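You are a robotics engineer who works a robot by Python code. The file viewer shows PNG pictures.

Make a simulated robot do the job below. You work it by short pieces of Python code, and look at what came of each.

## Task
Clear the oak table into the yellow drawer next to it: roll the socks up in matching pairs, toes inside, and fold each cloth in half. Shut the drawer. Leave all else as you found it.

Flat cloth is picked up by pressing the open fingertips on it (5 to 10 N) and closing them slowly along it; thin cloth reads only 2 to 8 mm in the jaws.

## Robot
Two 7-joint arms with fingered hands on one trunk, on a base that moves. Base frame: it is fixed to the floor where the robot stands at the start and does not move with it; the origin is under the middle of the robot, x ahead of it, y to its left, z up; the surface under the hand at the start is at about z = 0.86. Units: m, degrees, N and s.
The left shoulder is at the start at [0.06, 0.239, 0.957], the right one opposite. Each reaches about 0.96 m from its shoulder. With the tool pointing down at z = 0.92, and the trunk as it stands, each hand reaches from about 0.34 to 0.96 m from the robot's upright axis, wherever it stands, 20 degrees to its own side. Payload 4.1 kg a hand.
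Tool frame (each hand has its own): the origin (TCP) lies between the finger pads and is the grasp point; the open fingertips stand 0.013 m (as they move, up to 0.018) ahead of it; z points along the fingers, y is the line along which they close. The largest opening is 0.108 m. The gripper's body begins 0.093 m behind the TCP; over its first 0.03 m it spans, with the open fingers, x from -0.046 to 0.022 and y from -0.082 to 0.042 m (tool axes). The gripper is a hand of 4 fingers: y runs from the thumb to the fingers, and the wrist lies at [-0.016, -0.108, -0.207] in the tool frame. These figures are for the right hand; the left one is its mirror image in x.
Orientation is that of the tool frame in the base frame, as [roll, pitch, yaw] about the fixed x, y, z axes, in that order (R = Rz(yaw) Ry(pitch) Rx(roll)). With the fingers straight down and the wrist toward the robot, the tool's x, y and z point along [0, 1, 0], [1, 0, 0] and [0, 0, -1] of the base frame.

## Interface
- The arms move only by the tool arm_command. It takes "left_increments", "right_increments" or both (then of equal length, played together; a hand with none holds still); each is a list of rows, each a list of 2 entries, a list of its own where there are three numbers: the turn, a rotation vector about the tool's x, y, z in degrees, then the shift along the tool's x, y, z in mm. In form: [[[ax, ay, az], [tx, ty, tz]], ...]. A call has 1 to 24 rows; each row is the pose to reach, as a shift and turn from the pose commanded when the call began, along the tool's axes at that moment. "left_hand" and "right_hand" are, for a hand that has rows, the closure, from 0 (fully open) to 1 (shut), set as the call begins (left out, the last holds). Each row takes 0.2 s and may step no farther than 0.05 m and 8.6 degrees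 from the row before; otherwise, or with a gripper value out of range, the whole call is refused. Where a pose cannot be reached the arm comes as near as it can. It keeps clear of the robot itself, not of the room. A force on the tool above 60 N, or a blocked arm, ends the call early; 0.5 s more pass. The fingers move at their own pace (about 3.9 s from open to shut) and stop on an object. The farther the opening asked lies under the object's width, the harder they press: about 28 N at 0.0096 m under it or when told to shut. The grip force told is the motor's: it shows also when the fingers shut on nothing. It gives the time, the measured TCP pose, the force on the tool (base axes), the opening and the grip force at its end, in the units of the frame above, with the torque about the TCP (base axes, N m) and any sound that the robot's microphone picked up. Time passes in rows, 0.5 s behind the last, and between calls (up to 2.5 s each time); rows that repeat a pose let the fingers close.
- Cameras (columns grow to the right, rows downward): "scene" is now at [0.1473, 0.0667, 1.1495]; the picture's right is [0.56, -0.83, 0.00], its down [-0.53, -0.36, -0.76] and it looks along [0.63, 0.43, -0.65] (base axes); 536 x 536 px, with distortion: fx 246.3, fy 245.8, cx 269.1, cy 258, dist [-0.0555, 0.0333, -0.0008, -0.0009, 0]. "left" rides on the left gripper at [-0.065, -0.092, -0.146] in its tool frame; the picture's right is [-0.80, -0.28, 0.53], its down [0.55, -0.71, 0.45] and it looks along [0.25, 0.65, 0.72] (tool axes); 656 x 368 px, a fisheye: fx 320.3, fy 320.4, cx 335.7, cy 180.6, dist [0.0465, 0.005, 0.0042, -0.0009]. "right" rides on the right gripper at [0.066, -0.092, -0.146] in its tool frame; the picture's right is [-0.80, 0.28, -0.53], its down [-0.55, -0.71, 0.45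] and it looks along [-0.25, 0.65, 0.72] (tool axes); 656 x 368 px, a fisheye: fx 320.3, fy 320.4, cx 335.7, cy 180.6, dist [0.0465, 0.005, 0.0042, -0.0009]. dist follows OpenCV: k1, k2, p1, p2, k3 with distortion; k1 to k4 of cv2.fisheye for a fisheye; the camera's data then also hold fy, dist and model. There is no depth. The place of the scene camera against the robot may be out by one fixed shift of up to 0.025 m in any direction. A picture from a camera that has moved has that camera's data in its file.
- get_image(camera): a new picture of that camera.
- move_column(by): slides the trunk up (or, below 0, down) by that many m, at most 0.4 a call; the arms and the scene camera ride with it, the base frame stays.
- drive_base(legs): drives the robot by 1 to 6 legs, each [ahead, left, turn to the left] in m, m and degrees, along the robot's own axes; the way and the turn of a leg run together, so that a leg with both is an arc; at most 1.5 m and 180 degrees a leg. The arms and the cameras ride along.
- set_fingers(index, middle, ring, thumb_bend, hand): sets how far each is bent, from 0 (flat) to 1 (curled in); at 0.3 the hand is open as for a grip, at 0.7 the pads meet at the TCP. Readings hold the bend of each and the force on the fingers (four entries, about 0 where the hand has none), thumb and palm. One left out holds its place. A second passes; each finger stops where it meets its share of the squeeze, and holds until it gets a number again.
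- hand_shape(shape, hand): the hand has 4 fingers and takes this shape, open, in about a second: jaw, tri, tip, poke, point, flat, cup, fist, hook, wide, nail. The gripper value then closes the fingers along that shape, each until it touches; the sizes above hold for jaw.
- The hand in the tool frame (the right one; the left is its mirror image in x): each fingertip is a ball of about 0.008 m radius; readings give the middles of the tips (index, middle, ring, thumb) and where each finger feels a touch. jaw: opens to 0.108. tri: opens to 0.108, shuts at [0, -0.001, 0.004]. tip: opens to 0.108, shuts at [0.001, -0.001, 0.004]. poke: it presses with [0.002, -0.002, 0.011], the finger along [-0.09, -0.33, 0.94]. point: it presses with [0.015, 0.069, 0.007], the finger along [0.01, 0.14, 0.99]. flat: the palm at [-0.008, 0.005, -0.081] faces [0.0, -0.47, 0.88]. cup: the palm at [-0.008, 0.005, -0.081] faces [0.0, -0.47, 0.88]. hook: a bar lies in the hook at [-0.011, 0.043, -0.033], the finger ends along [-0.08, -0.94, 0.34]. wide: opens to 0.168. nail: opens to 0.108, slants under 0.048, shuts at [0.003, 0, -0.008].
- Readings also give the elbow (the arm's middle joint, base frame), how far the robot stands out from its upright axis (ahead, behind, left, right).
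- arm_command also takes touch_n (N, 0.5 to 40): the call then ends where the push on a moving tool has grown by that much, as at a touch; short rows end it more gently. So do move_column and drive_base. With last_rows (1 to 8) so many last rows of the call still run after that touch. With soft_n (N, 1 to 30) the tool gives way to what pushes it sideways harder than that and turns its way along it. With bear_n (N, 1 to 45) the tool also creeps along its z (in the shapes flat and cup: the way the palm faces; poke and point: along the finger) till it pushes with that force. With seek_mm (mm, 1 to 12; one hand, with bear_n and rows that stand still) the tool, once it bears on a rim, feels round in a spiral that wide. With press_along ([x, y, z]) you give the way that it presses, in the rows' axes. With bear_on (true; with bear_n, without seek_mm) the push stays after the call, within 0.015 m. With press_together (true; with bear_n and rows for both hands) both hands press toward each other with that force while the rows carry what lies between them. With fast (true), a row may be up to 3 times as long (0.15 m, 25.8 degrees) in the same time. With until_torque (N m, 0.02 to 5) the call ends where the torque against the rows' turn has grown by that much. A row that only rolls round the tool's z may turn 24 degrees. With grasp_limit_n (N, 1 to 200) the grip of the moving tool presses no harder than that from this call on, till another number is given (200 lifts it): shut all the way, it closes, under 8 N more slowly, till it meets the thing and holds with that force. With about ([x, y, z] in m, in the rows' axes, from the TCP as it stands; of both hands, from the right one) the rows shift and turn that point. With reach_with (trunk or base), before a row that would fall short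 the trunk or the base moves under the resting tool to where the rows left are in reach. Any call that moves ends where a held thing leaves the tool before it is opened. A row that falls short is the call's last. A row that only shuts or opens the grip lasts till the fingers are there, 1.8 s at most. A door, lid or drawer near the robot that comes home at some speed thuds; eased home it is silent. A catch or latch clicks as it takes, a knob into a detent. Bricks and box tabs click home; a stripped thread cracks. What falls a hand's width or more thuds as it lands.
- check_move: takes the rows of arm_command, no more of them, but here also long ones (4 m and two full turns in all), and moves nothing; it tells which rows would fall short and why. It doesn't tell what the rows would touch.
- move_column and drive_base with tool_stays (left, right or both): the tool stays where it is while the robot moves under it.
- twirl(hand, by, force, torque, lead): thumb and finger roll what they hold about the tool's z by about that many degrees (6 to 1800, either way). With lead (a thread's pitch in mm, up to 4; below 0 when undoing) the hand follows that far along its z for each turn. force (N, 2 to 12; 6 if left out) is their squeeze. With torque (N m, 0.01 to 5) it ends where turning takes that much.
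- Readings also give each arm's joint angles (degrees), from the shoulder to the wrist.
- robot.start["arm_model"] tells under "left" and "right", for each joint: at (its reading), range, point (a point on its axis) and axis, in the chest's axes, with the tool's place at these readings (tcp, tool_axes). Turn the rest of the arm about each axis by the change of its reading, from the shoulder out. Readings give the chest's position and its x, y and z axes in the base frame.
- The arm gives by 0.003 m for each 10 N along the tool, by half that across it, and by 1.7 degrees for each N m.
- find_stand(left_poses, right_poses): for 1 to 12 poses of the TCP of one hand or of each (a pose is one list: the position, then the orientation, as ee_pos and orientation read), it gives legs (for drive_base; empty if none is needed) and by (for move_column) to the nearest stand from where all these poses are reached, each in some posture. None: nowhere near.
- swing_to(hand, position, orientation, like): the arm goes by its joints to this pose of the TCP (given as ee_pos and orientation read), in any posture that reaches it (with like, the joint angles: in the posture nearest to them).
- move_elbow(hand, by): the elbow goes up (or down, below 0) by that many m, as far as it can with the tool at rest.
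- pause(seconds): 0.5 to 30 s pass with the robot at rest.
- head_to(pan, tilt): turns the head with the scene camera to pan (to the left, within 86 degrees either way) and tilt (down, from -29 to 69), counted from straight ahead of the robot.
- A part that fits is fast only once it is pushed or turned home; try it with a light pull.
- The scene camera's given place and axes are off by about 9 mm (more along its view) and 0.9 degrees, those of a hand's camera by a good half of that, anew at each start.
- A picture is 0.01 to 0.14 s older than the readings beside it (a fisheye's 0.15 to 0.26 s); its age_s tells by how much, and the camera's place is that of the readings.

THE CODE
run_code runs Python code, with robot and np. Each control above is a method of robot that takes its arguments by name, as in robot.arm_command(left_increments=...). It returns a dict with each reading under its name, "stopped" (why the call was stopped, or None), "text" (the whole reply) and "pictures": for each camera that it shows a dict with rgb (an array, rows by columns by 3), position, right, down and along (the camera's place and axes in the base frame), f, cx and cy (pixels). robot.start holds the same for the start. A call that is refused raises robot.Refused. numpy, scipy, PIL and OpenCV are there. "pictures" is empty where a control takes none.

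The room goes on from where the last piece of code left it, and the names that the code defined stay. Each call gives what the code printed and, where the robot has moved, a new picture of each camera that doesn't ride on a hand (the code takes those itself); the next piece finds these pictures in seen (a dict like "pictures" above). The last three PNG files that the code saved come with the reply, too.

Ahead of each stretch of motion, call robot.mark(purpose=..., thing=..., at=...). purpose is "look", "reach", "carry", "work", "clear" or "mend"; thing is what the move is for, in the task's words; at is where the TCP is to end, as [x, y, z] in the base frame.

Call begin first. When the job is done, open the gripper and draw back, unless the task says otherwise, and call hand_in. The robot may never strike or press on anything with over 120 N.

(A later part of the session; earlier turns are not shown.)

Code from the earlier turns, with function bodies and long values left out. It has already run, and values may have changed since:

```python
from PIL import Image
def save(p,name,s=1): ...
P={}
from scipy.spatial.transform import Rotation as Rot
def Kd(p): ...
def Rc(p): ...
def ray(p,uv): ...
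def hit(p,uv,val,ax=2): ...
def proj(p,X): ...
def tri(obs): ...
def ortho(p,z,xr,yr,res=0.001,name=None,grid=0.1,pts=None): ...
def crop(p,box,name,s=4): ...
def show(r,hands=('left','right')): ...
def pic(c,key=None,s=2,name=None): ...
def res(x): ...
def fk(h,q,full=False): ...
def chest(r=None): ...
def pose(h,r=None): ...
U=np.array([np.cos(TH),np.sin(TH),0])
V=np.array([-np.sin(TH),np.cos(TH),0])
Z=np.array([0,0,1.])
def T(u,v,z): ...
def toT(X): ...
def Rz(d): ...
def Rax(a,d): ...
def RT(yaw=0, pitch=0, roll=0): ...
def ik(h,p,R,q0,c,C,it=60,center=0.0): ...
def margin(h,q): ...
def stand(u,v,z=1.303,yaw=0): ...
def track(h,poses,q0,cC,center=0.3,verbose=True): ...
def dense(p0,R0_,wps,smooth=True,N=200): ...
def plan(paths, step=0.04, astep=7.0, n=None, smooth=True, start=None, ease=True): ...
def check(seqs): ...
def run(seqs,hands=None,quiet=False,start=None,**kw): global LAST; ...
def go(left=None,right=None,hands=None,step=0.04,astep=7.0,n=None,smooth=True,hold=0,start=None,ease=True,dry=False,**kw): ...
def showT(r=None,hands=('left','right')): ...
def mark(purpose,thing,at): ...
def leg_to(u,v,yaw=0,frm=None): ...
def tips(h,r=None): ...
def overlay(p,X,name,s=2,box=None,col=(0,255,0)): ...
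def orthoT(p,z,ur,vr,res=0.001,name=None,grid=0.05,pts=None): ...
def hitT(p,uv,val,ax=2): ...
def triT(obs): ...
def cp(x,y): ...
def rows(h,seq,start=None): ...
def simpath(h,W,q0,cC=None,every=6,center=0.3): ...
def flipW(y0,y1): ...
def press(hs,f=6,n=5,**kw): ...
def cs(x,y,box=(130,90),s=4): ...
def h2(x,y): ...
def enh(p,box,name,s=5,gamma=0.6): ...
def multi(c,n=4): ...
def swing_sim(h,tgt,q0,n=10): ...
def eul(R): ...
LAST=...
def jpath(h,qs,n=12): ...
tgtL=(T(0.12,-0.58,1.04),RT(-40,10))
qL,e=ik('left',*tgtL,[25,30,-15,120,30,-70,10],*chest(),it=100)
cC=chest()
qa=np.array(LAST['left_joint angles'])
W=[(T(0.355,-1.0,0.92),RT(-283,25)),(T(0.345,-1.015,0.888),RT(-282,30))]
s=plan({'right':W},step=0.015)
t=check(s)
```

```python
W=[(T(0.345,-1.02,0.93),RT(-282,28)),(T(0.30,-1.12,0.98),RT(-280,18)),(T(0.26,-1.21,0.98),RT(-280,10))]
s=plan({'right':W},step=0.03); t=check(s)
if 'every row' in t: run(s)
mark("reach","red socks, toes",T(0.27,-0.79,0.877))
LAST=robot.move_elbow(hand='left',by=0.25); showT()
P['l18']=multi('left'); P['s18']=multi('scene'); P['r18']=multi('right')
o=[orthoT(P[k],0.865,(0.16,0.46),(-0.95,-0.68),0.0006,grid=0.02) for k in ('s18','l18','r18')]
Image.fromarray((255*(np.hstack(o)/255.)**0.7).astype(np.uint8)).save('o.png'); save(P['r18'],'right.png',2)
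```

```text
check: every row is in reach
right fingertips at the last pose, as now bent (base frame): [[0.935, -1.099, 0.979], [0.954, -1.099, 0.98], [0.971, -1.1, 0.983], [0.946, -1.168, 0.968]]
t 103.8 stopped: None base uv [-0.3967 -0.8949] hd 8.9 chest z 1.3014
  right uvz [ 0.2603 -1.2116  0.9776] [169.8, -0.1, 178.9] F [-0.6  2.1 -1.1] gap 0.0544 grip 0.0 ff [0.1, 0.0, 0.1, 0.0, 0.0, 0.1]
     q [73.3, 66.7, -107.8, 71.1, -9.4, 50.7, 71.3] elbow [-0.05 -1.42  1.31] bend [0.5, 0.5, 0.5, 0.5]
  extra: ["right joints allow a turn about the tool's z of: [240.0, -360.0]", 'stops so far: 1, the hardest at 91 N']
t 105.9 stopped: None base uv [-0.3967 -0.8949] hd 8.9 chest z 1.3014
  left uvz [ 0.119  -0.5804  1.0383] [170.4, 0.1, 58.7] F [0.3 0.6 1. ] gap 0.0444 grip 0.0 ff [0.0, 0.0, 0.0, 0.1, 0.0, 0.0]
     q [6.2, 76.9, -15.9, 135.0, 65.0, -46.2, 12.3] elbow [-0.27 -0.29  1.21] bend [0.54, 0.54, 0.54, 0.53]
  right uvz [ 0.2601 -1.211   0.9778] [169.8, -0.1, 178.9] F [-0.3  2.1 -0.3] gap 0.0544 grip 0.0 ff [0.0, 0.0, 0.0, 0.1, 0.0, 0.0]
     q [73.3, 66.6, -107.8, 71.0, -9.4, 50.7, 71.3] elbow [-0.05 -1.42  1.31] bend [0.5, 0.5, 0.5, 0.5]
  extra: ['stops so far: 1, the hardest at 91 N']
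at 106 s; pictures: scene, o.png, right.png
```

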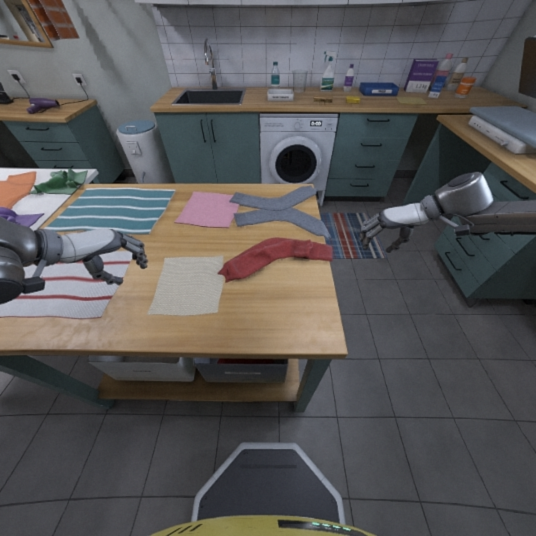

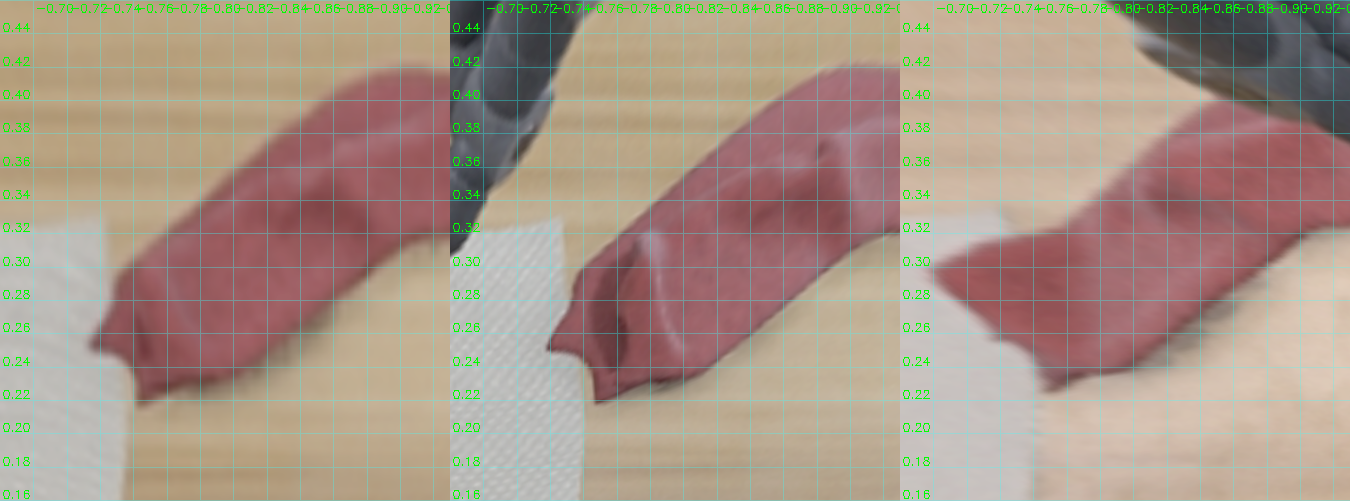

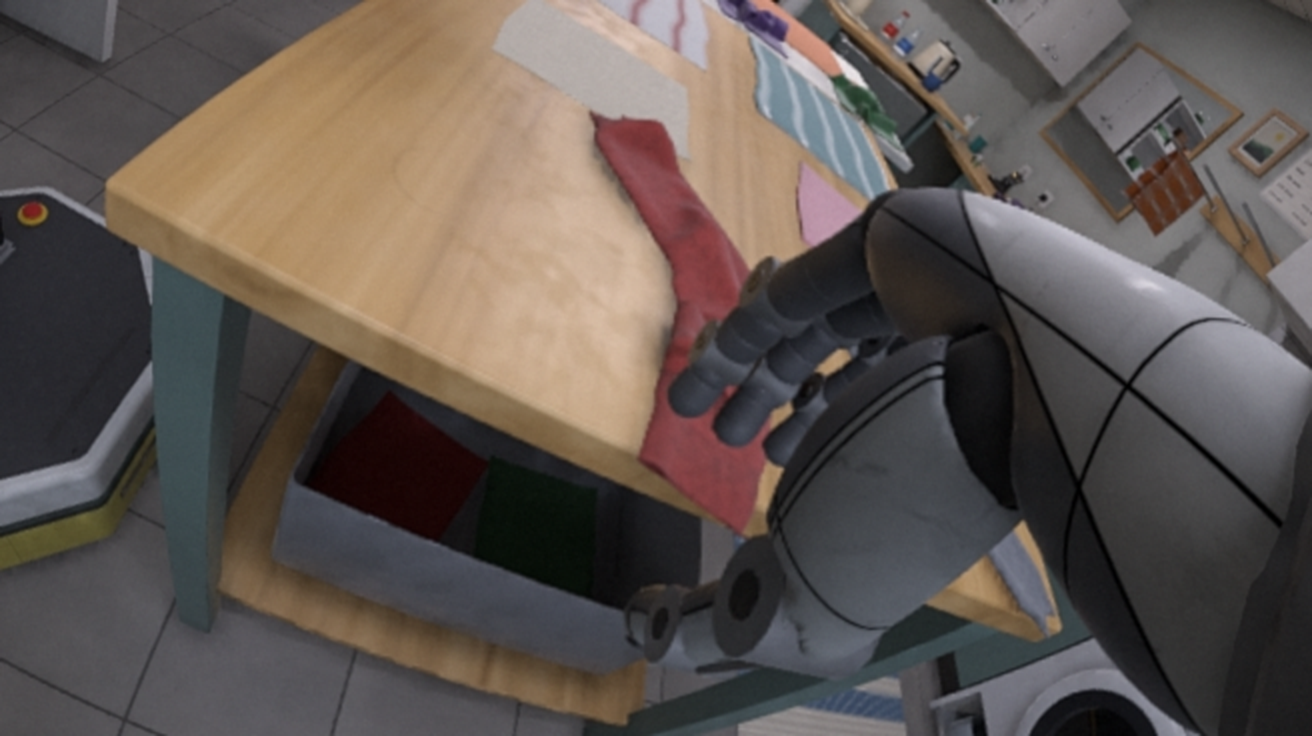

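```python
g=T(0.276,-0.801,0.877)
W=[(T(0.25,-0.76,0.95),RT(-55,0)),(g,RT(-56,0)),(T(0.30,-0.86,1.0),RT(-56,0)),(T(0.29,-0.92,1.17),RT(-50,0)),(T(0.22,-0.95,1.24),RT(-25,5)),(T(0.10,-0.95,1.22),RT(-5,5)),(T(0.25,-0.96,1.06),RT(-10,0)),(T(0.42,-0.98,0.93),RT(-20,0)),(T(0.36,-0.96,0.89),RT(-20,45))]
s=go(left=W,dry=True)
q=simpath('left',[pose('left')]+W,LAST['left_joint angles'],every=5)
```

```text
rows 46
check: every row is in reach
left fingertips at the last pose, as now bent (base frame): [[1.026, -0.882, 0.909], [1.029, -0.864, 0.909], [1.031, -0.847, 0.914], [0.986, -0.864, 0.868]]
   [ 0.12 -0.58  1.04] [  4.  65.  -6. 134.  66. -59.   6.] e0.000 m10 el [-0.27 -0.32  1.14]
   [ 0.21 -0.7   1.  ] [ 32.  53. -34. 120.  60. -64.   7.] e0.000 m24 el [-0.12 -0.38  1.12]
   [ 0.27 -0.79  0.88] [ 43.  38. -52.  95.  58. -55.  -2.] e0.000 m49 el [-0.04 -0.48  1.1 ]
   [ 0.3  -0.87  1.02] [ 59.  36. -54.  96.  63. -63.  10.] e0.000 m48 el [ 0.02 -0.52  1.18]
   [ 0.28 -0.93  1.19] [ 81.  39. -60. 103.  68. -70.  38.] e0.000 m41 el [ 0.06 -0.54  1.31]
   [ 0.12 -0.95  1.23] [108.  42. -84. 134.  64. -84. 110.] e0.000 m10 el [ 0.04 -0.58  1.48]
   [ 0.2  -0.96  1.1 ] [ 95.  36. -92. 118.  51. -75. 104.] e0.000 m26 el [ 0.07 -0.59  1.38]
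   [ 0.38 -0.97  0.97] [ 77.  19. -84.  70.  48. -55.  67.] e0.000 m42 el [ 0.07 -0.66  1.23]
   [ 0.42 -0.98  0.91] [ 64.  13. -77.  58.  20. -39.  67.] e0.000 m36 el [ 0.04 -0.67  1.14]
   [ 0.38 -0.96  0.89] [ 39.  11. -55.  60. -50. -27.  96.] e0.000 m34 el [-0.06 -0.64  1.02]
   [ 0.36 -0.96  0.89] [ 35.  11. -51.  61. -65. -26. 105.] e0.000 m34 el [-0.08 -0.64  1.  ]
left worst err 0.000 min margin 8
at 106 s; pictures: scene
```

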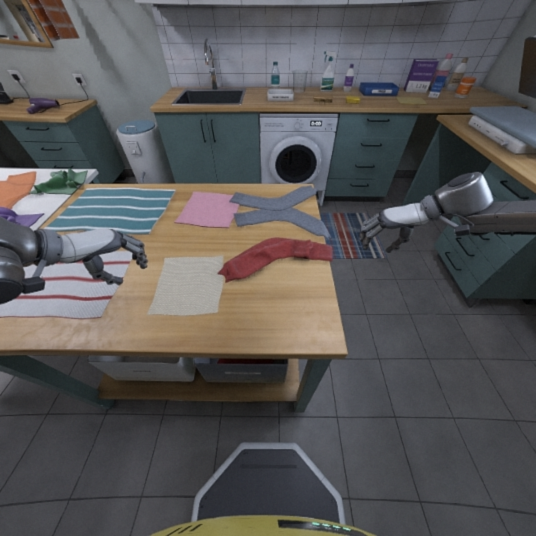

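```python
mark("reach","red socks, toes",g)
go(left=[(T(0.25,-0.76,0.96),RT(-55,0)),(g+0.025*Z,RT(-56,0))],hands={'left':0.5})
P['l19']=multi('left',2); overlay(P['l19'],[x-0.027*Z for x in tips('left')],'a.png',3,(256,68,656,368))
```

```text
t 108.7 stopped: None base uv [-0.3967 -0.8949] hd 8.9 chest z 1.3014
  left uvz [ 0.2774 -0.8     0.9028] [179.9, -0.2, 43.1] F [-0.2  0.3 -0.1] gap 0.0524 grip 0.1 ff [0.0, 0.0, 0.0, 0.1, 0.0, 0.0]
     q [43.7, 37.2, -49.7, 96.2, 57.4, -58.1, -1.2] elbow [-0.04 -0.48  1.1 ] bend [0.51, 0.5, 0.5, 0.52]
  extra: ["left joints allow a turn about the tool's z of: [110.0, -140.0]", 'stops so far: 1, the hardest at 91 N']
at 109 s; pictures: scene, a.png
```

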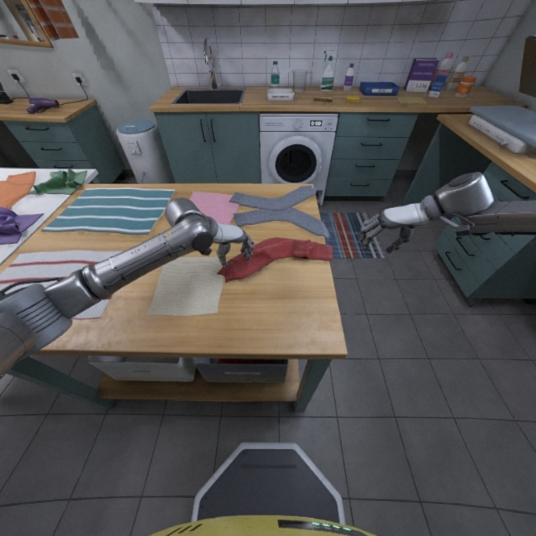

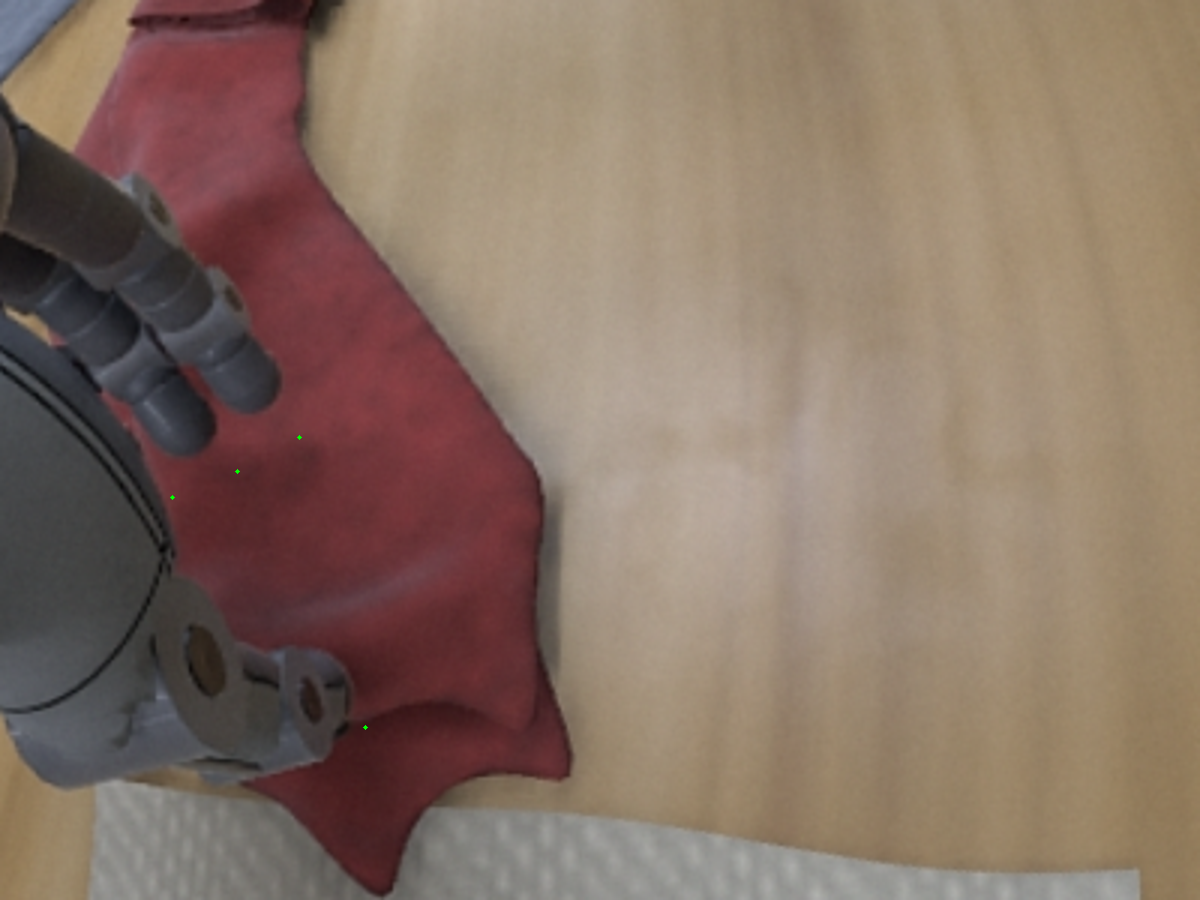

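```python
def pinch(tg,f=7,zlow=0.868,close=1.0,quiet=False,nclose=4,**kw):
    # tg: {hand:(p,R)} target touch poses; goes down till touch, presses, shuts
    a={h:[(np.r_[p[:2],p[2]+0.004],R),(np.r_[p[:2],p[2]-0.009],R)] for h,(p,R) in tg.items()}
    go(**a,step=0.004,ease=False,smooth=False,touch_n=5,quiet=True)
    print('touch',[np.round(toT(pose(h)[0]),4) for h in tg],'stopped' if LAST['stopped'] else 'NO TOUCH')
    press(list(tg),f,n=3,quiet=True)
    print('press',[(round(pose(h)[0][2],4),LAST[h+'_wrist_force'][2]) for h in tg])
    return press(list(tg),f,n=nclose,hands={h:close for h in tg},quiet=quiet,**kw)
g=T(0.275,-0.806,0.877)
pinch({'left':(g,RT(-56,0))})
print(LAST['left_fingertips'])
P['l20']=multi('left',2); enh(P['l20'],(256,68,556,368),'a.png',3)
```

```text
touch [array([ 0.2759, -0.8061,  0.8762])] stopped
press [(np.float64(0.8758), 5.6)]
t 116.0 stopped: None base uv [-0.3967 -0.8949] hd 8.9 chest z 1.3014
  left uvz [ 0.2759 -0.8064  0.8757] [-180.0, 0.2, 43.1] F [0.5 0.3 6.4] gap 0.0 grip 28.0 ff [0.0, 0.1, 0.0, 0.0, 0.0, 0.0]
     q [42.6, 35.3, -50.7, 93.2, 56.4, -56.0, -2.5] elbow [-0.04 -0.49  1.09] bend [0.69, 0.7, 0.71, 0.68]
  extra: ['left_mean force: [0.24, 0.13, 6.71]', 'right_mean force: [-0.74, 0.86, -0.13]', "left joints allow a turn about the tool's z of: [90.0, -180.0]", 'stops so far: 1, the hardest at 91 N']
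[[-0.0085, 0.0029, 0.0053], [0.0086, 0.0062, 0.0045], [0.027, 0.0008, 0.0007], [-0.0003, -0.0132, 0.0031]]
at 116 s; pictures: scene, a.png
```

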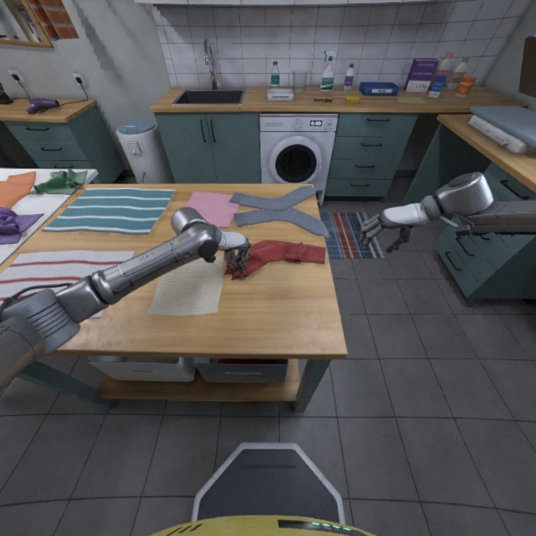

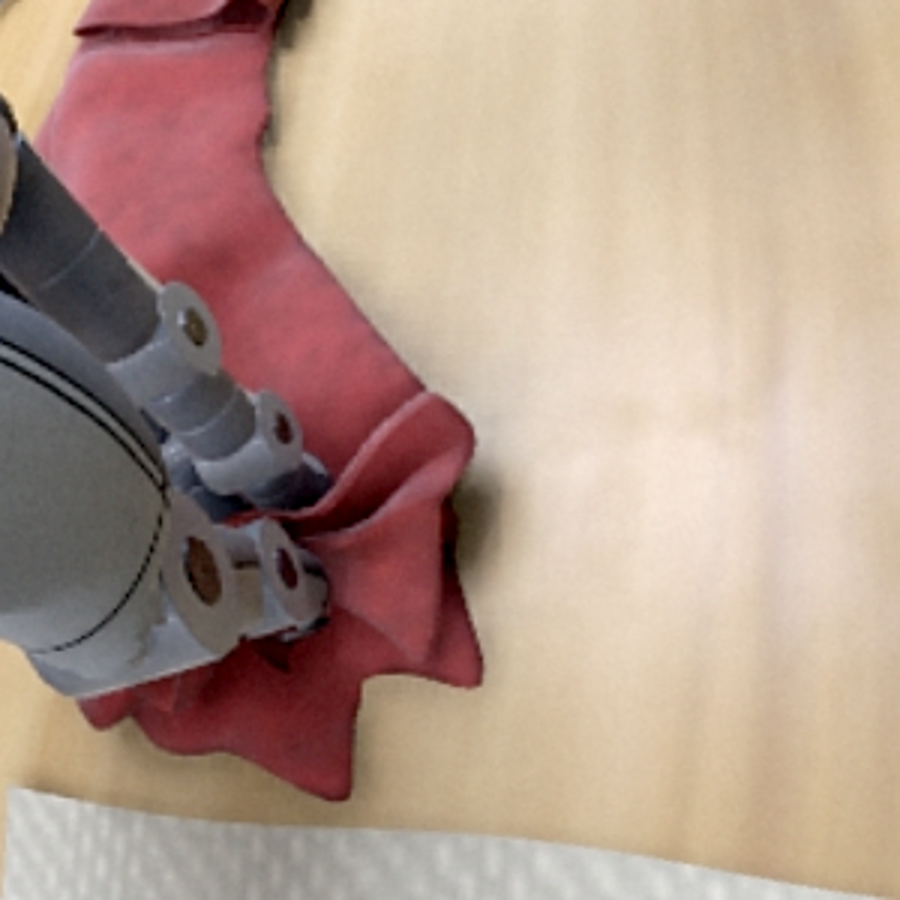

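```python
mark("carry","red socks",T(0.40,-0.97,0.93))
go(left=[(T(0.285,-0.82,0.93),RT(-56,0)),(T(0.30,-0.87,1.03),RT(-56,0))],step=0.025)
p=multi('right',2); enh(p,(180,0,480,300),'a.png',3); P['r21']=p
```

```text
t 118.9 stopped: None base uv [-0.3967 -0.8949] hd 8.9 chest z 1.3014
  left uvz [ 0.2987 -0.8698  1.0261] [179.9, -0.1, 43.2] F [0.5 0.9 0.1] gap 0.0 grip 27.9 ff [0.1, 0.1, 0.0, 0.0, 0.1, 0.0]
     q [56.2, 33.1, -47.5, 97.3, 60.5, -68.8, 7.4] elbow [ 0.02 -0.53  1.15] bend [0.69, 0.7, 0.72, 0.68]
  extra: ["left joints allow a turn about the tool's z of: [90.0, -180.0]", 'stops so far: 1, the hardest at 91 N']
at 119 s; pictures: scene, a.png
```

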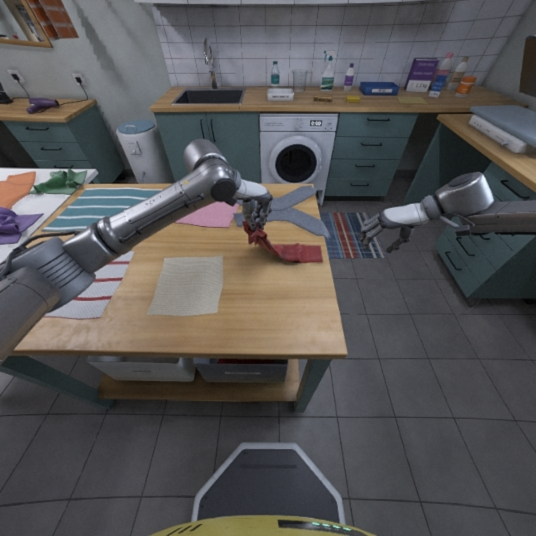

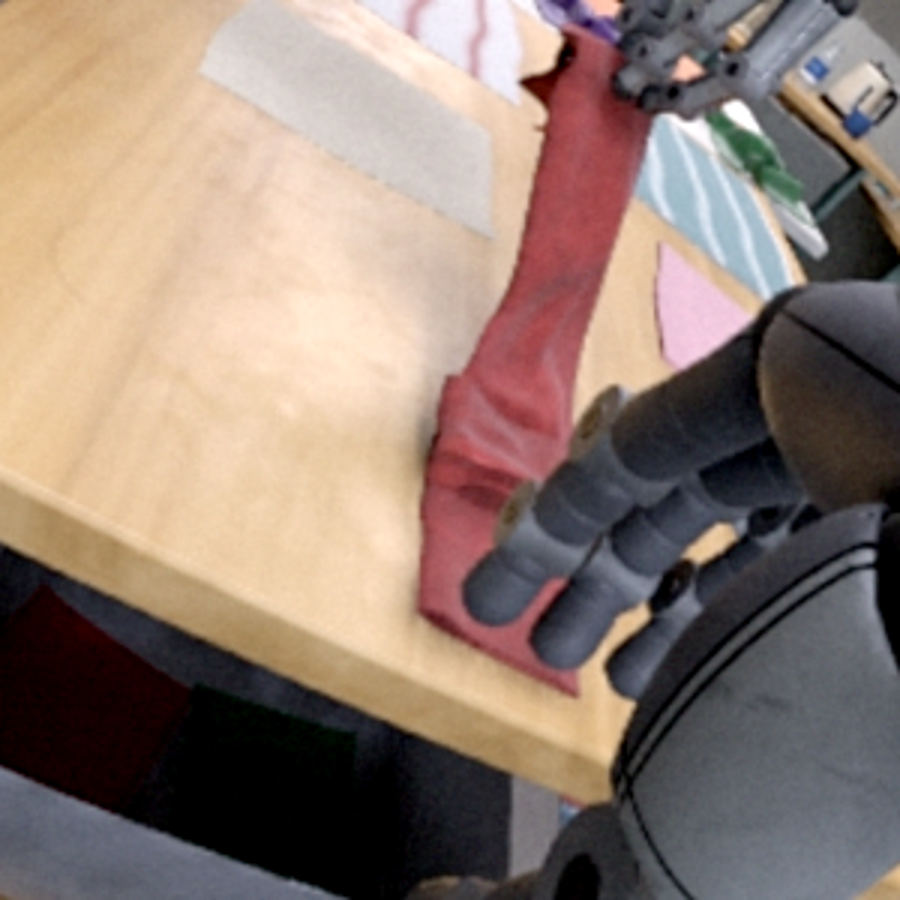

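```python
W=[(T(0.29,-0.93,1.17),RT(-52,0)),(T(0.24,-0.95,1.245),RT(-35,5)),(T(0.13,-0.95,1.245),RT(-10,8))]
s=plan({'left':W},step=0.025); t=check(s)
if 'every row' in t:
    run(s)
    P['r22']=multi('right',2); P['s22']=multi('scene',2); P['l22']=multi('left',2)
    enh(P['r22'],(100,0,480,260),'a.png',3); enh(P['s22'],(220,110,370,340),'b.png',4); enh(P['l22'],(256,68,656,368),'c.png',2)
```

```text
check: every row is in reach
left fingertips at the last pose, as now bent (base frame): [[0.778, -0.906, 1.241], [0.781, -0.888, 1.243], [0.775, -0.87, 1.245], [0.762, -0.897, 1.24]]
t 122.5 stopped: None base uv [-0.3968 -0.8948] hd 8.9 chest z 1.2974
  left uvz [ 0.1299 -0.95    1.2461] [171.9, -0.1, 88.7] F [-0.5 -0.8  0.8] gap 0.0 grip 27.9 ff [0.0, 0.0, 0.0, 0.1, 0.0, 0.0]
     q [83.8, 30.4, -55.9, 132.2, 52.6, -112.2, 93.4] elbow [ 0.08 -0.6   1.31] bend [0.68, 0.7, 0.72, 0.69]
  extra: ["left joints allow a turn about the tool's z of: [260.0, -100.0]", 'stops so far: 1, the hardest at 91 N']
at 125 s; pictures: scene, a.png, b.png, c.png
```

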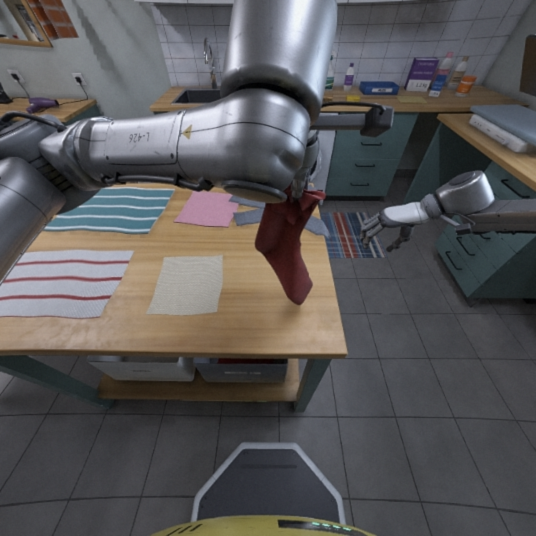

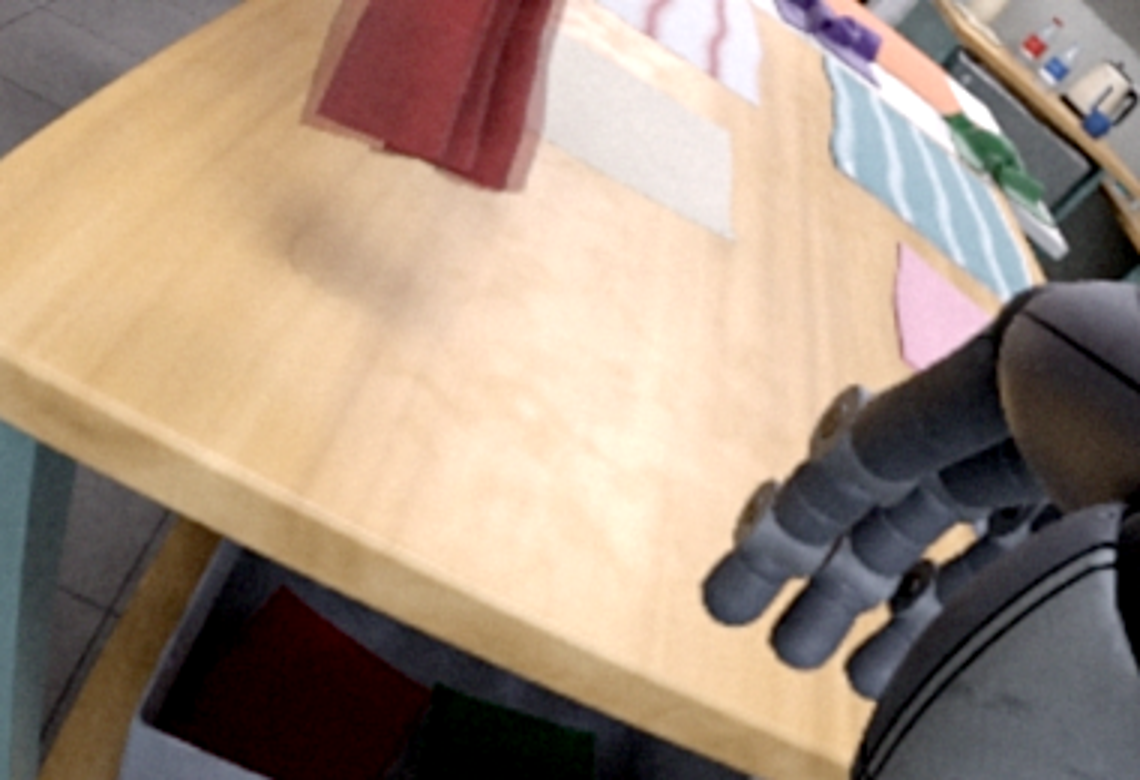

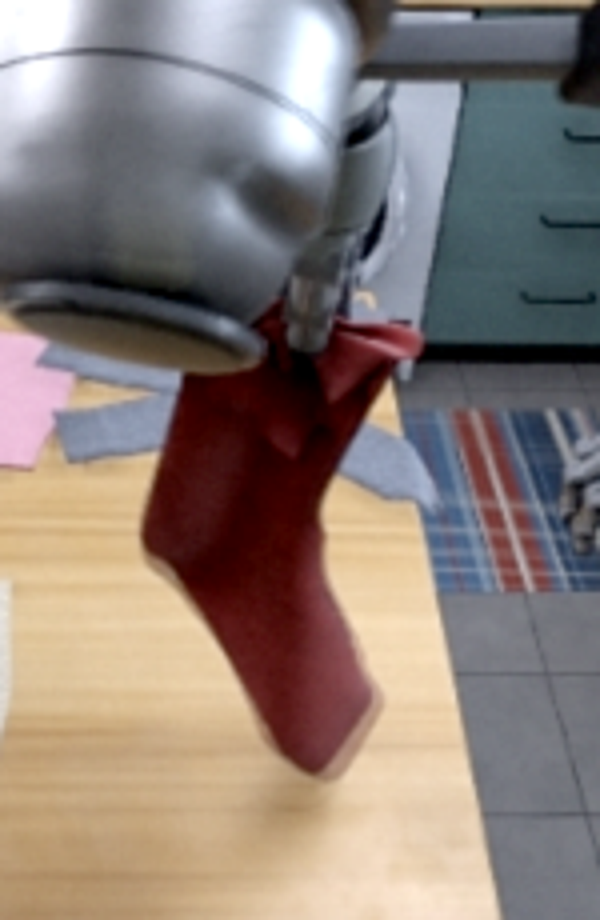

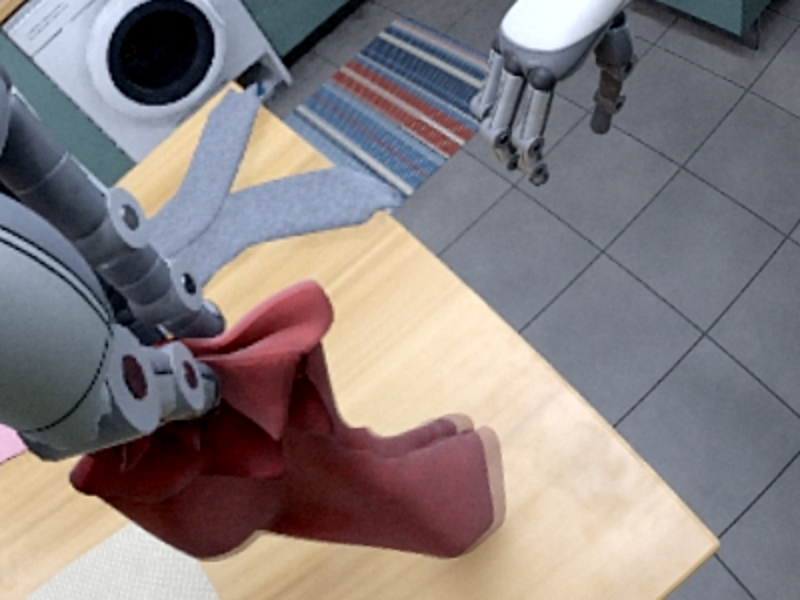

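```python
print(triT([(P['s22'],[220+325/4,110+775/4]),(P['l22'],[256+450/2,68+555/2])]),triT([(P['s22'],[220+378/4,110+700/4]),(P['l22'],[256+490/2,68+435/2])]))
W=[(T(0.115,-0.935,1.20),RT(-10,8)),(T(0.16,-0.94,1.155),RT(-10,8)),(T(0.28,-0.95,1.075),RT(-10,5)),(T(0.41,-0.965,0.97),RT(-12,0))]
s=plan({'left':W},step=0.02); t=check(s)
if 'every row' in t:
    run(s)
    P['r23']=multi('right',2); P['s23']=multi('scene',2); P['l23']=multi('left',2)
    enh(P['r23'],(150,0,480,260),'a.png',3); enh(P['s23'],(220,180,370,340),'b.png',5); enh(P['l23'],(256,68,656,368),'c.png',2)
```

```text
(array([ 0.0985, -0.9687,  0.9444]), [0.0152, 0.0152]) (array([ 0.1605, -1.0256,  0.9242]), [0.0001, 0.0001])
check: every row is in reach
left fingertips at the last pose, as now bent (base frame): [[1.056, -0.877, 0.964], [1.059, -0.859, 0.965], [1.054, -0.84, 0.968], [1.039, -0.867, 0.965]]
t 130.5 stopped: None base uv [-0.3967 -0.8949] hd 8.9 chest z 1.302
  left uvz [ 0.4102 -0.9645  0.9688] [-179.9, 0.1, 87.3] F [-0.9  0.7  1.4] gap 0.0 grip 27.9 ff [0.0, 0.1, 0.0, 0.0, 0.1, 0.0]
     q [76.2, 15.8, -80.4, 61.8, 47.7, -55.6, 63.6] elbow [ 0.07 -0.68  1.22] bend [0.68, 0.7, 0.72, 0.69]
  extra: ["left joints allow a turn about the tool's z of: [50.0, -50.0]", 'stops so far: 1, the hardest at 91 N']
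at 130 s; pictures: scene, a.png, b.png, c.png
```

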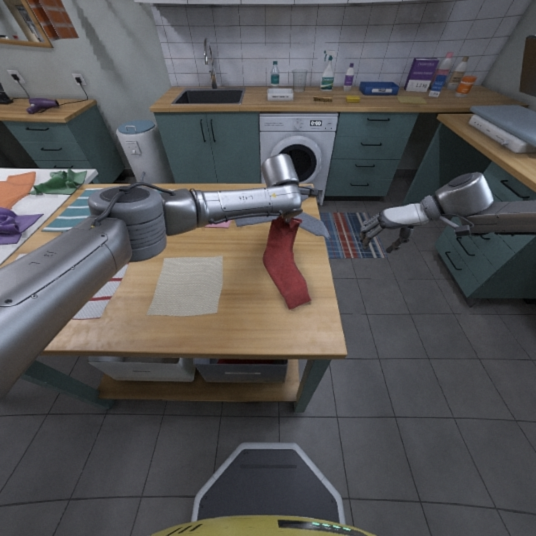

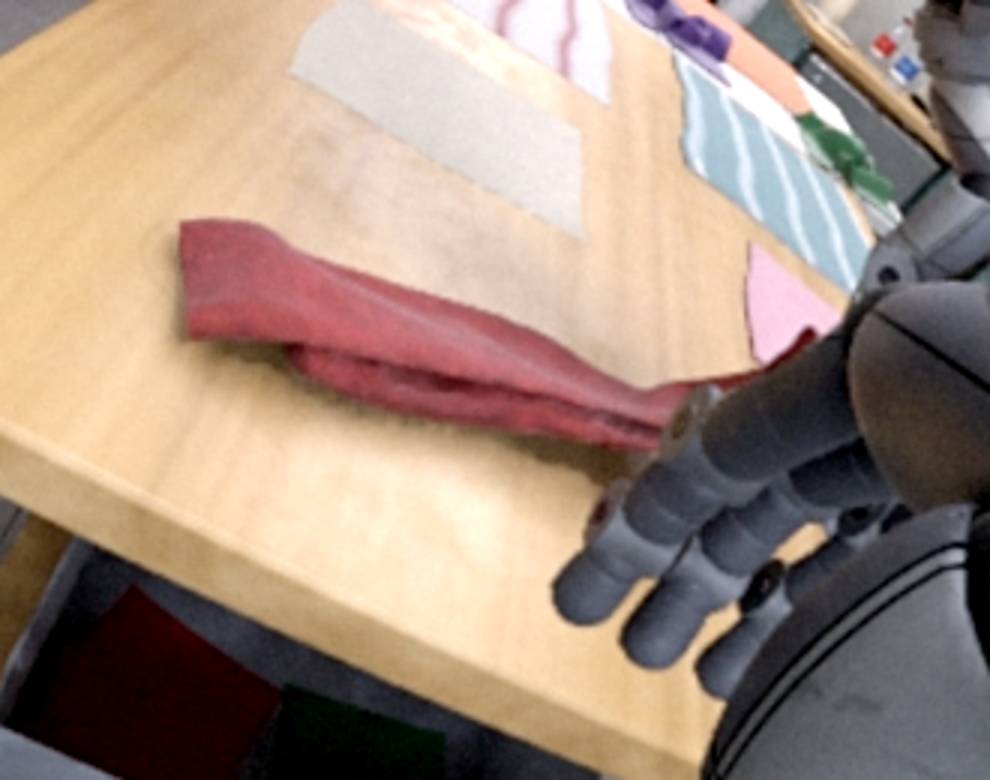

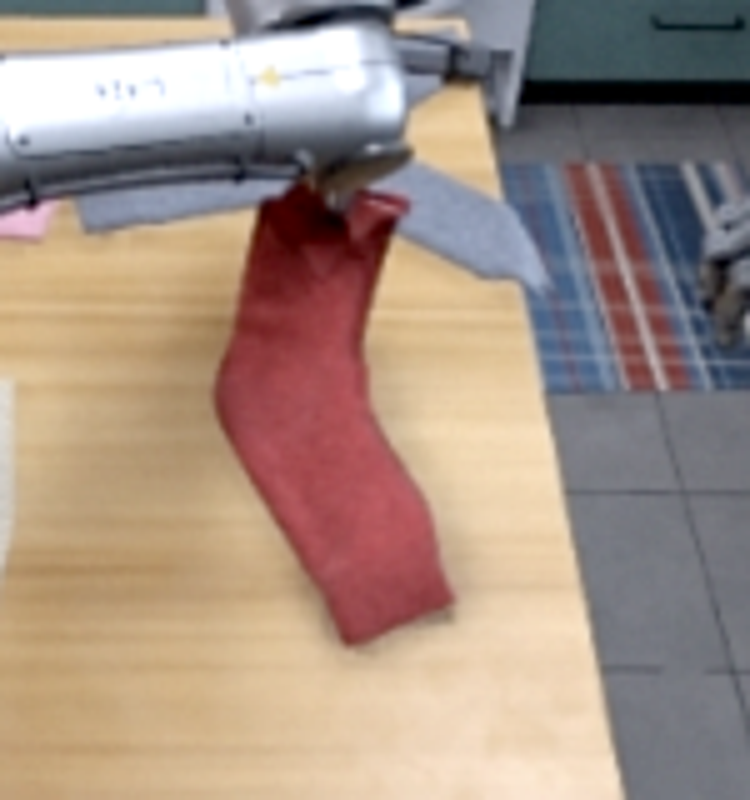

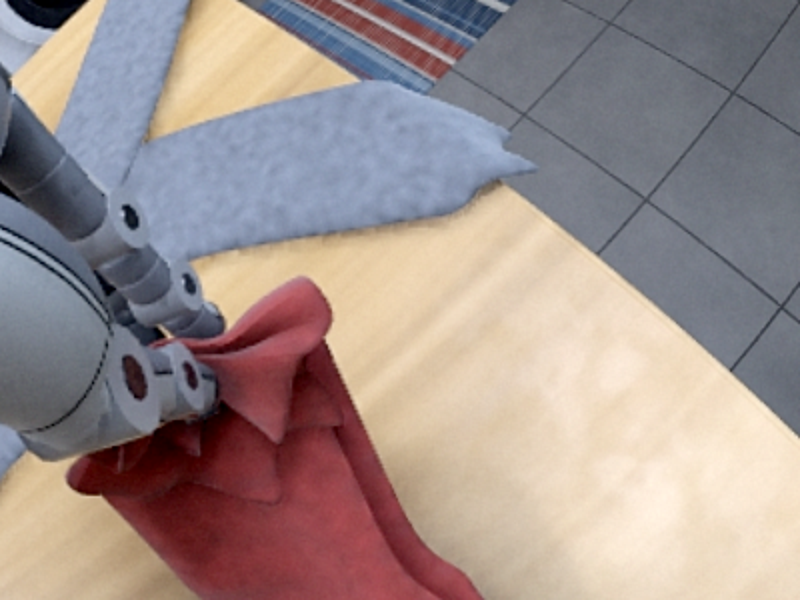

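```python
def clear(h,q,cC=None):
    cC=cC or chest(); pos,R_,pts,axs=fk(h,q,True); w=lambda x:toT(cC[0]+cC[1]@x)
    # point where the forearm axis meets the joint 6 axis
    a=axs[4]; x=pts[4]+a*((pts[5]-pts[4])@a); d=(x-pts[5]); d/=np.linalg.norm(d)
    cam=pos+R_@np.array([0.066 if h=='right' else -0.065,-0.092,-0.146])
    return dict(elbow=w(pts[3]),fore=w(x),cap=w(x+0.045*d),j7=w(pts[5]),cam=w(cam))
def clr(h,q=None,cC=None):
    c=clear(h,q if q is not None else LAST[h+'_joint angles'],cC); return ' '.join('%s %s'%(k,np.round(v,2)) for k,v in c.items())
print(clr('left')); print(clr('right'))
for yaw in (-12,-25):
  q=np.array(LAST['left_joint angles'])
  for pt,z in [(15,0.95),(30,0.93),(40,0.90),(45,0.889),(52,0.889)]:
    q,e=ik('left',T(0.39,-0.96,z),RT(yaw,pt),q,*chest(),it=30); print(yaw,pt,np.round(q),clr('left',q))
```

```text
elbow [ 0.07 -0.68  1.22] fore [ 0.25 -0.95  1.14] cap [ 0.22 -0.96  1.12] j7 [ 0.31 -0.93  1.18] cam [ 0.3  -1.01  1.12]
elbow [-0.05 -1.42  1.31] fore [ 0.22 -1.4   1.12] cap [ 0.2  -1.42  1.09] j7 [ 0.25 -1.36  1.16] cam [ 0.17 -1.32  1.11]
-12 15 [ 68.  21. -83.  74.  18. -53.  84.] elbow [ 0.06 -0.63  1.18] fore [ 0.2  -0.91  1.07] cap [ 0.17 -0.91  1.04] j7 [ 0.24 -0.91  1.12] cam [ 0.25 -1.    1.07]
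-12 30 [ 59.  20. -83.  71. -11. -50.  99.] elbow [ 0.03 -0.62  1.13] fore [ 0.18 -0.89  1.  ] cap [ 0.16 -0.88  0.95] j7 [ 0.2  -0.9   1.06] cam [ 0.23 -0.99  1.01]
-12 40 [ 53.  17. -82.  62. -34. -47. 113.] elbow [ 0.01 -0.63  1.09] fore [ 0.17 -0.87  0.93] cap [ 0.17 -0.85  0.89] j7 [ 0.18 -0.9   0.99] cam [ 0.22 -0.99  0.95]
-12 45 [ 51.  15. -81.  56. -45. -47. 121.] elbow [-0.   -0.64  1.07] fore [ 0.17 -0.86  0.9 ] cap [ 0.17 -0.84  0.87] j7 [ 0.18 -0.9   0.96] cam [ 0.21 -0.99  0.93]
-12 52 [ 50.  13. -81.  51. -58. -49. 131.] elbow [-0.01 -0.65  1.06] fore [ 0.18 -0.85  0.88] cap [ 0.18 -0.83  0.85] j7 [ 0.17 -0.9   0.93] cam [ 0.21 -0.99  0.91]
-25 15 [ 67.  24. -82.  75.  22. -41.  71.] elbow [ 0.05 -0.61  1.18] fore [ 0.21 -0.88  1.07] cap [ 0.18 -0.88  1.04] j7 [ 0.25 -0.88  1.12] cam [ 0.25 -0.97  1.07]
-25 30 [ 54.  22. -73.  71. -12. -33.  84.] elbow [ 0.01 -0.6   1.1 ] fore [ 0.19 -0.86  1.  ] cap [ 0.17 -0.85  0.95] j7 [ 0.22 -0.86  1.06] cam [ 0.22 -0.95  1.01]
-25 40 [ 42.  14. -57.  59. -49. -21.  99.] elbow [-0.04 -0.63  1.04] fore [ 0.19 -0.84  0.93] cap [ 0.19 -0.83  0.88] j7 [ 0.2  -0.85  0.99] cam [ 0.21 -0.95  0.95]
-25 45 [ 38.  10. -44.  52. -86. -13. 123.] elbow [-0.06 -0.64  1.02] fore [ 0.2  -0.82  0.9 ] cap [ 0.21 -0.79  0.87] j7 [ 0.19 -0.85  0.96] cam [ 0.21 -0.95  0.93]
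-25 52 [ 42.  14. -56.  49. -99. -24. 148.] elbow [-0.04 -0.63  1.04] fore [ 0.21 -0.8   0.9 ] cap [ 0.23 -0.76  0.87] j7 [ 0.19 -0.85  0.93] cam [ 0.21 -0.95  0.91]
at 130 s; pictures: none, as the robot has not moved
```

```python
mark("work","red socks",T(0.37,-0.955,0.888))
W=[(T(0.415,-0.965,0.94),RT(-14,20)),(T(0.405,-0.962,0.915),RT(-16,32))]
s=plan({'left':W},step=0.012,astep=5); t=check(s)
if 'every row' in t:
    run(s); print(clr('left'))
    P['r24']=multi('right',2); P['l24']=multi('left',2)
    enh(P['r24'],(150,0,480,260),'a.png',3); enh(P['l24'],(256,68,656,368),'c.png',3)
```

```text
check: every row is in reach
left fingertips at the last pose, as now bent (base frame): [[1.051, -0.876, 0.913], [1.055, -0.857, 0.915], [1.051, -0.839, 0.914], [1.038, -0.864, 0.905]]
t 133.1 stopped: None base uv [-0.3967 -0.8949] hd 8.9 chest z 1.3018
  left uvz [ 0.4046 -0.9608  0.9153] [148.1, 0.0, 82.8] F [-0.8 -1.1  1.2] gap 0.0 grip 28.1 ff [0.0, 0.1, 0.1, 0.0, 0.0, 0.1]
     q [56.4, 18.5, -78.8, 64.9, -17.8, -40.9, 98.0] elbow [ 0.02 -0.62  1.11] bend [0.67, 0.7, 0.72, 0.7]
  extra: ["left joints allow a turn about the tool's z of: [100.0, -90.0]", 'stops so far: 1, the hardest at 91 N']
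elbow [ 0.02 -0.63  1.11] fore [ 0.19 -0.87  0.98] cap [ 0.18 -0.86  0.93] j7 [ 0.21 -0.89  1.04] cam [ 0.24 -0.98  0.99]
at 133 s; pictures: scene, a.png, c.png
```

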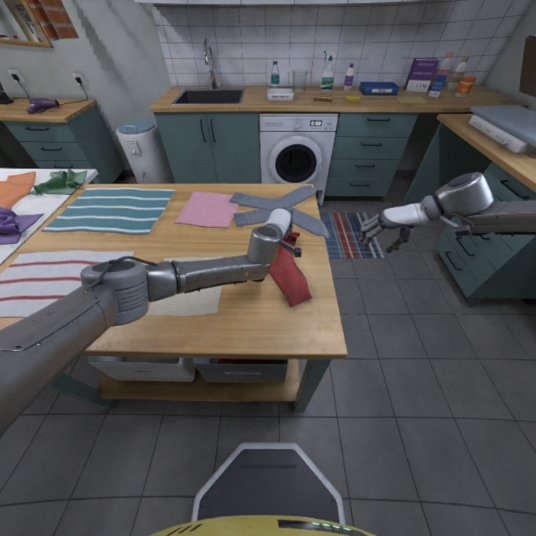

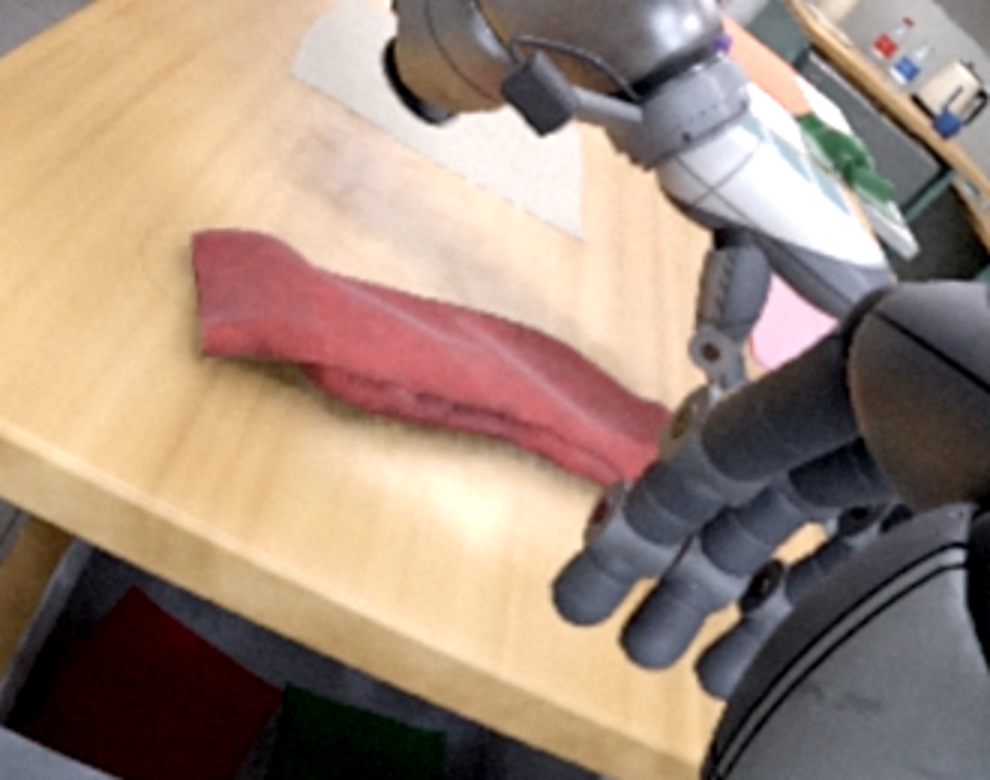

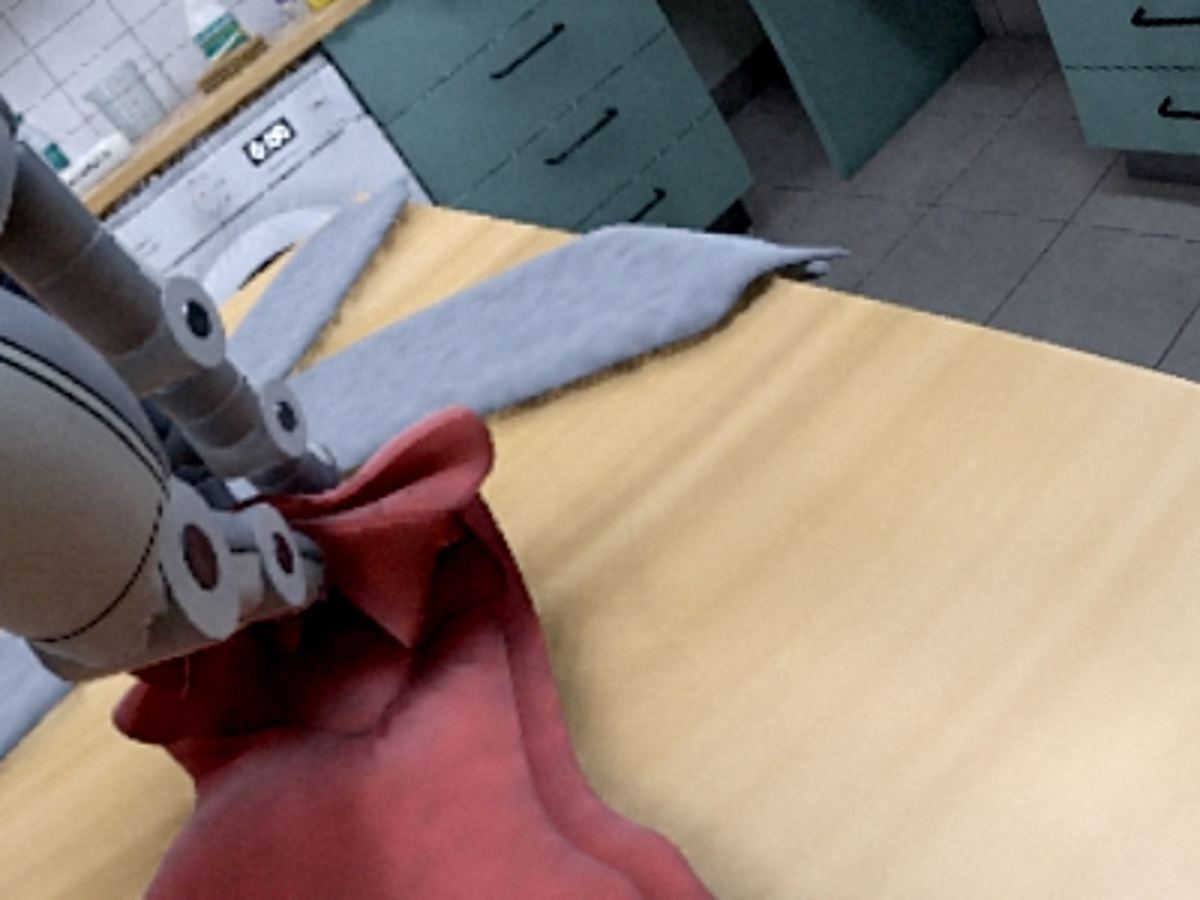

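```python
WL=[(T(0.385,-0.956,0.902),RT(-16,33)),(T(0.368,-0.951,0.890),RT(-16,33))]
WR=[(T(0.36,-1.21,0.96),RT(-275,15)),(T(0.46,-1.19,0.94),RT(-270,22))]
s=plan({'left':WL,'right':WR},step=0.025); t=check(s)
if 'every row' in t:
    run(s); print(clr('left'))
    P['r25']=multi('right',2); P['l25']=multi('left',2)
    enh(P['r25'],(200,40,440,260),'a.png',4); enh(P['l25'],(256,148,496,368),'c.png',4)
```

```text
check: right hand would fall short: row 5, 6, 7, 8, 9 (row 5: joint 3 at its end (1 is at the shoulder); short by 0.019 m and 2.0 degrees; no clear posture reaches the last pose from here; it does with the base 0.2 m ahead and 0.0 to the left; with reach_with the robot looks for a place from which the rows are in reach)
left fingertips at the last pose, as now bent (base frame): [[1.015, -0.873, 0.888], [1.019, -0.853, 0.89], [1.013, -0.835, 0.889], [1.002, -0.862, 0.881]]
right fingertips at the last pose, as now bent (base frame): [[1.123, -1.049, 0.949], [1.142, -1.047, 0.95], [1.159, -1.046, 0.953], [1.145, -1.113, 0.924]]
at 133 s; pictures: scene
```

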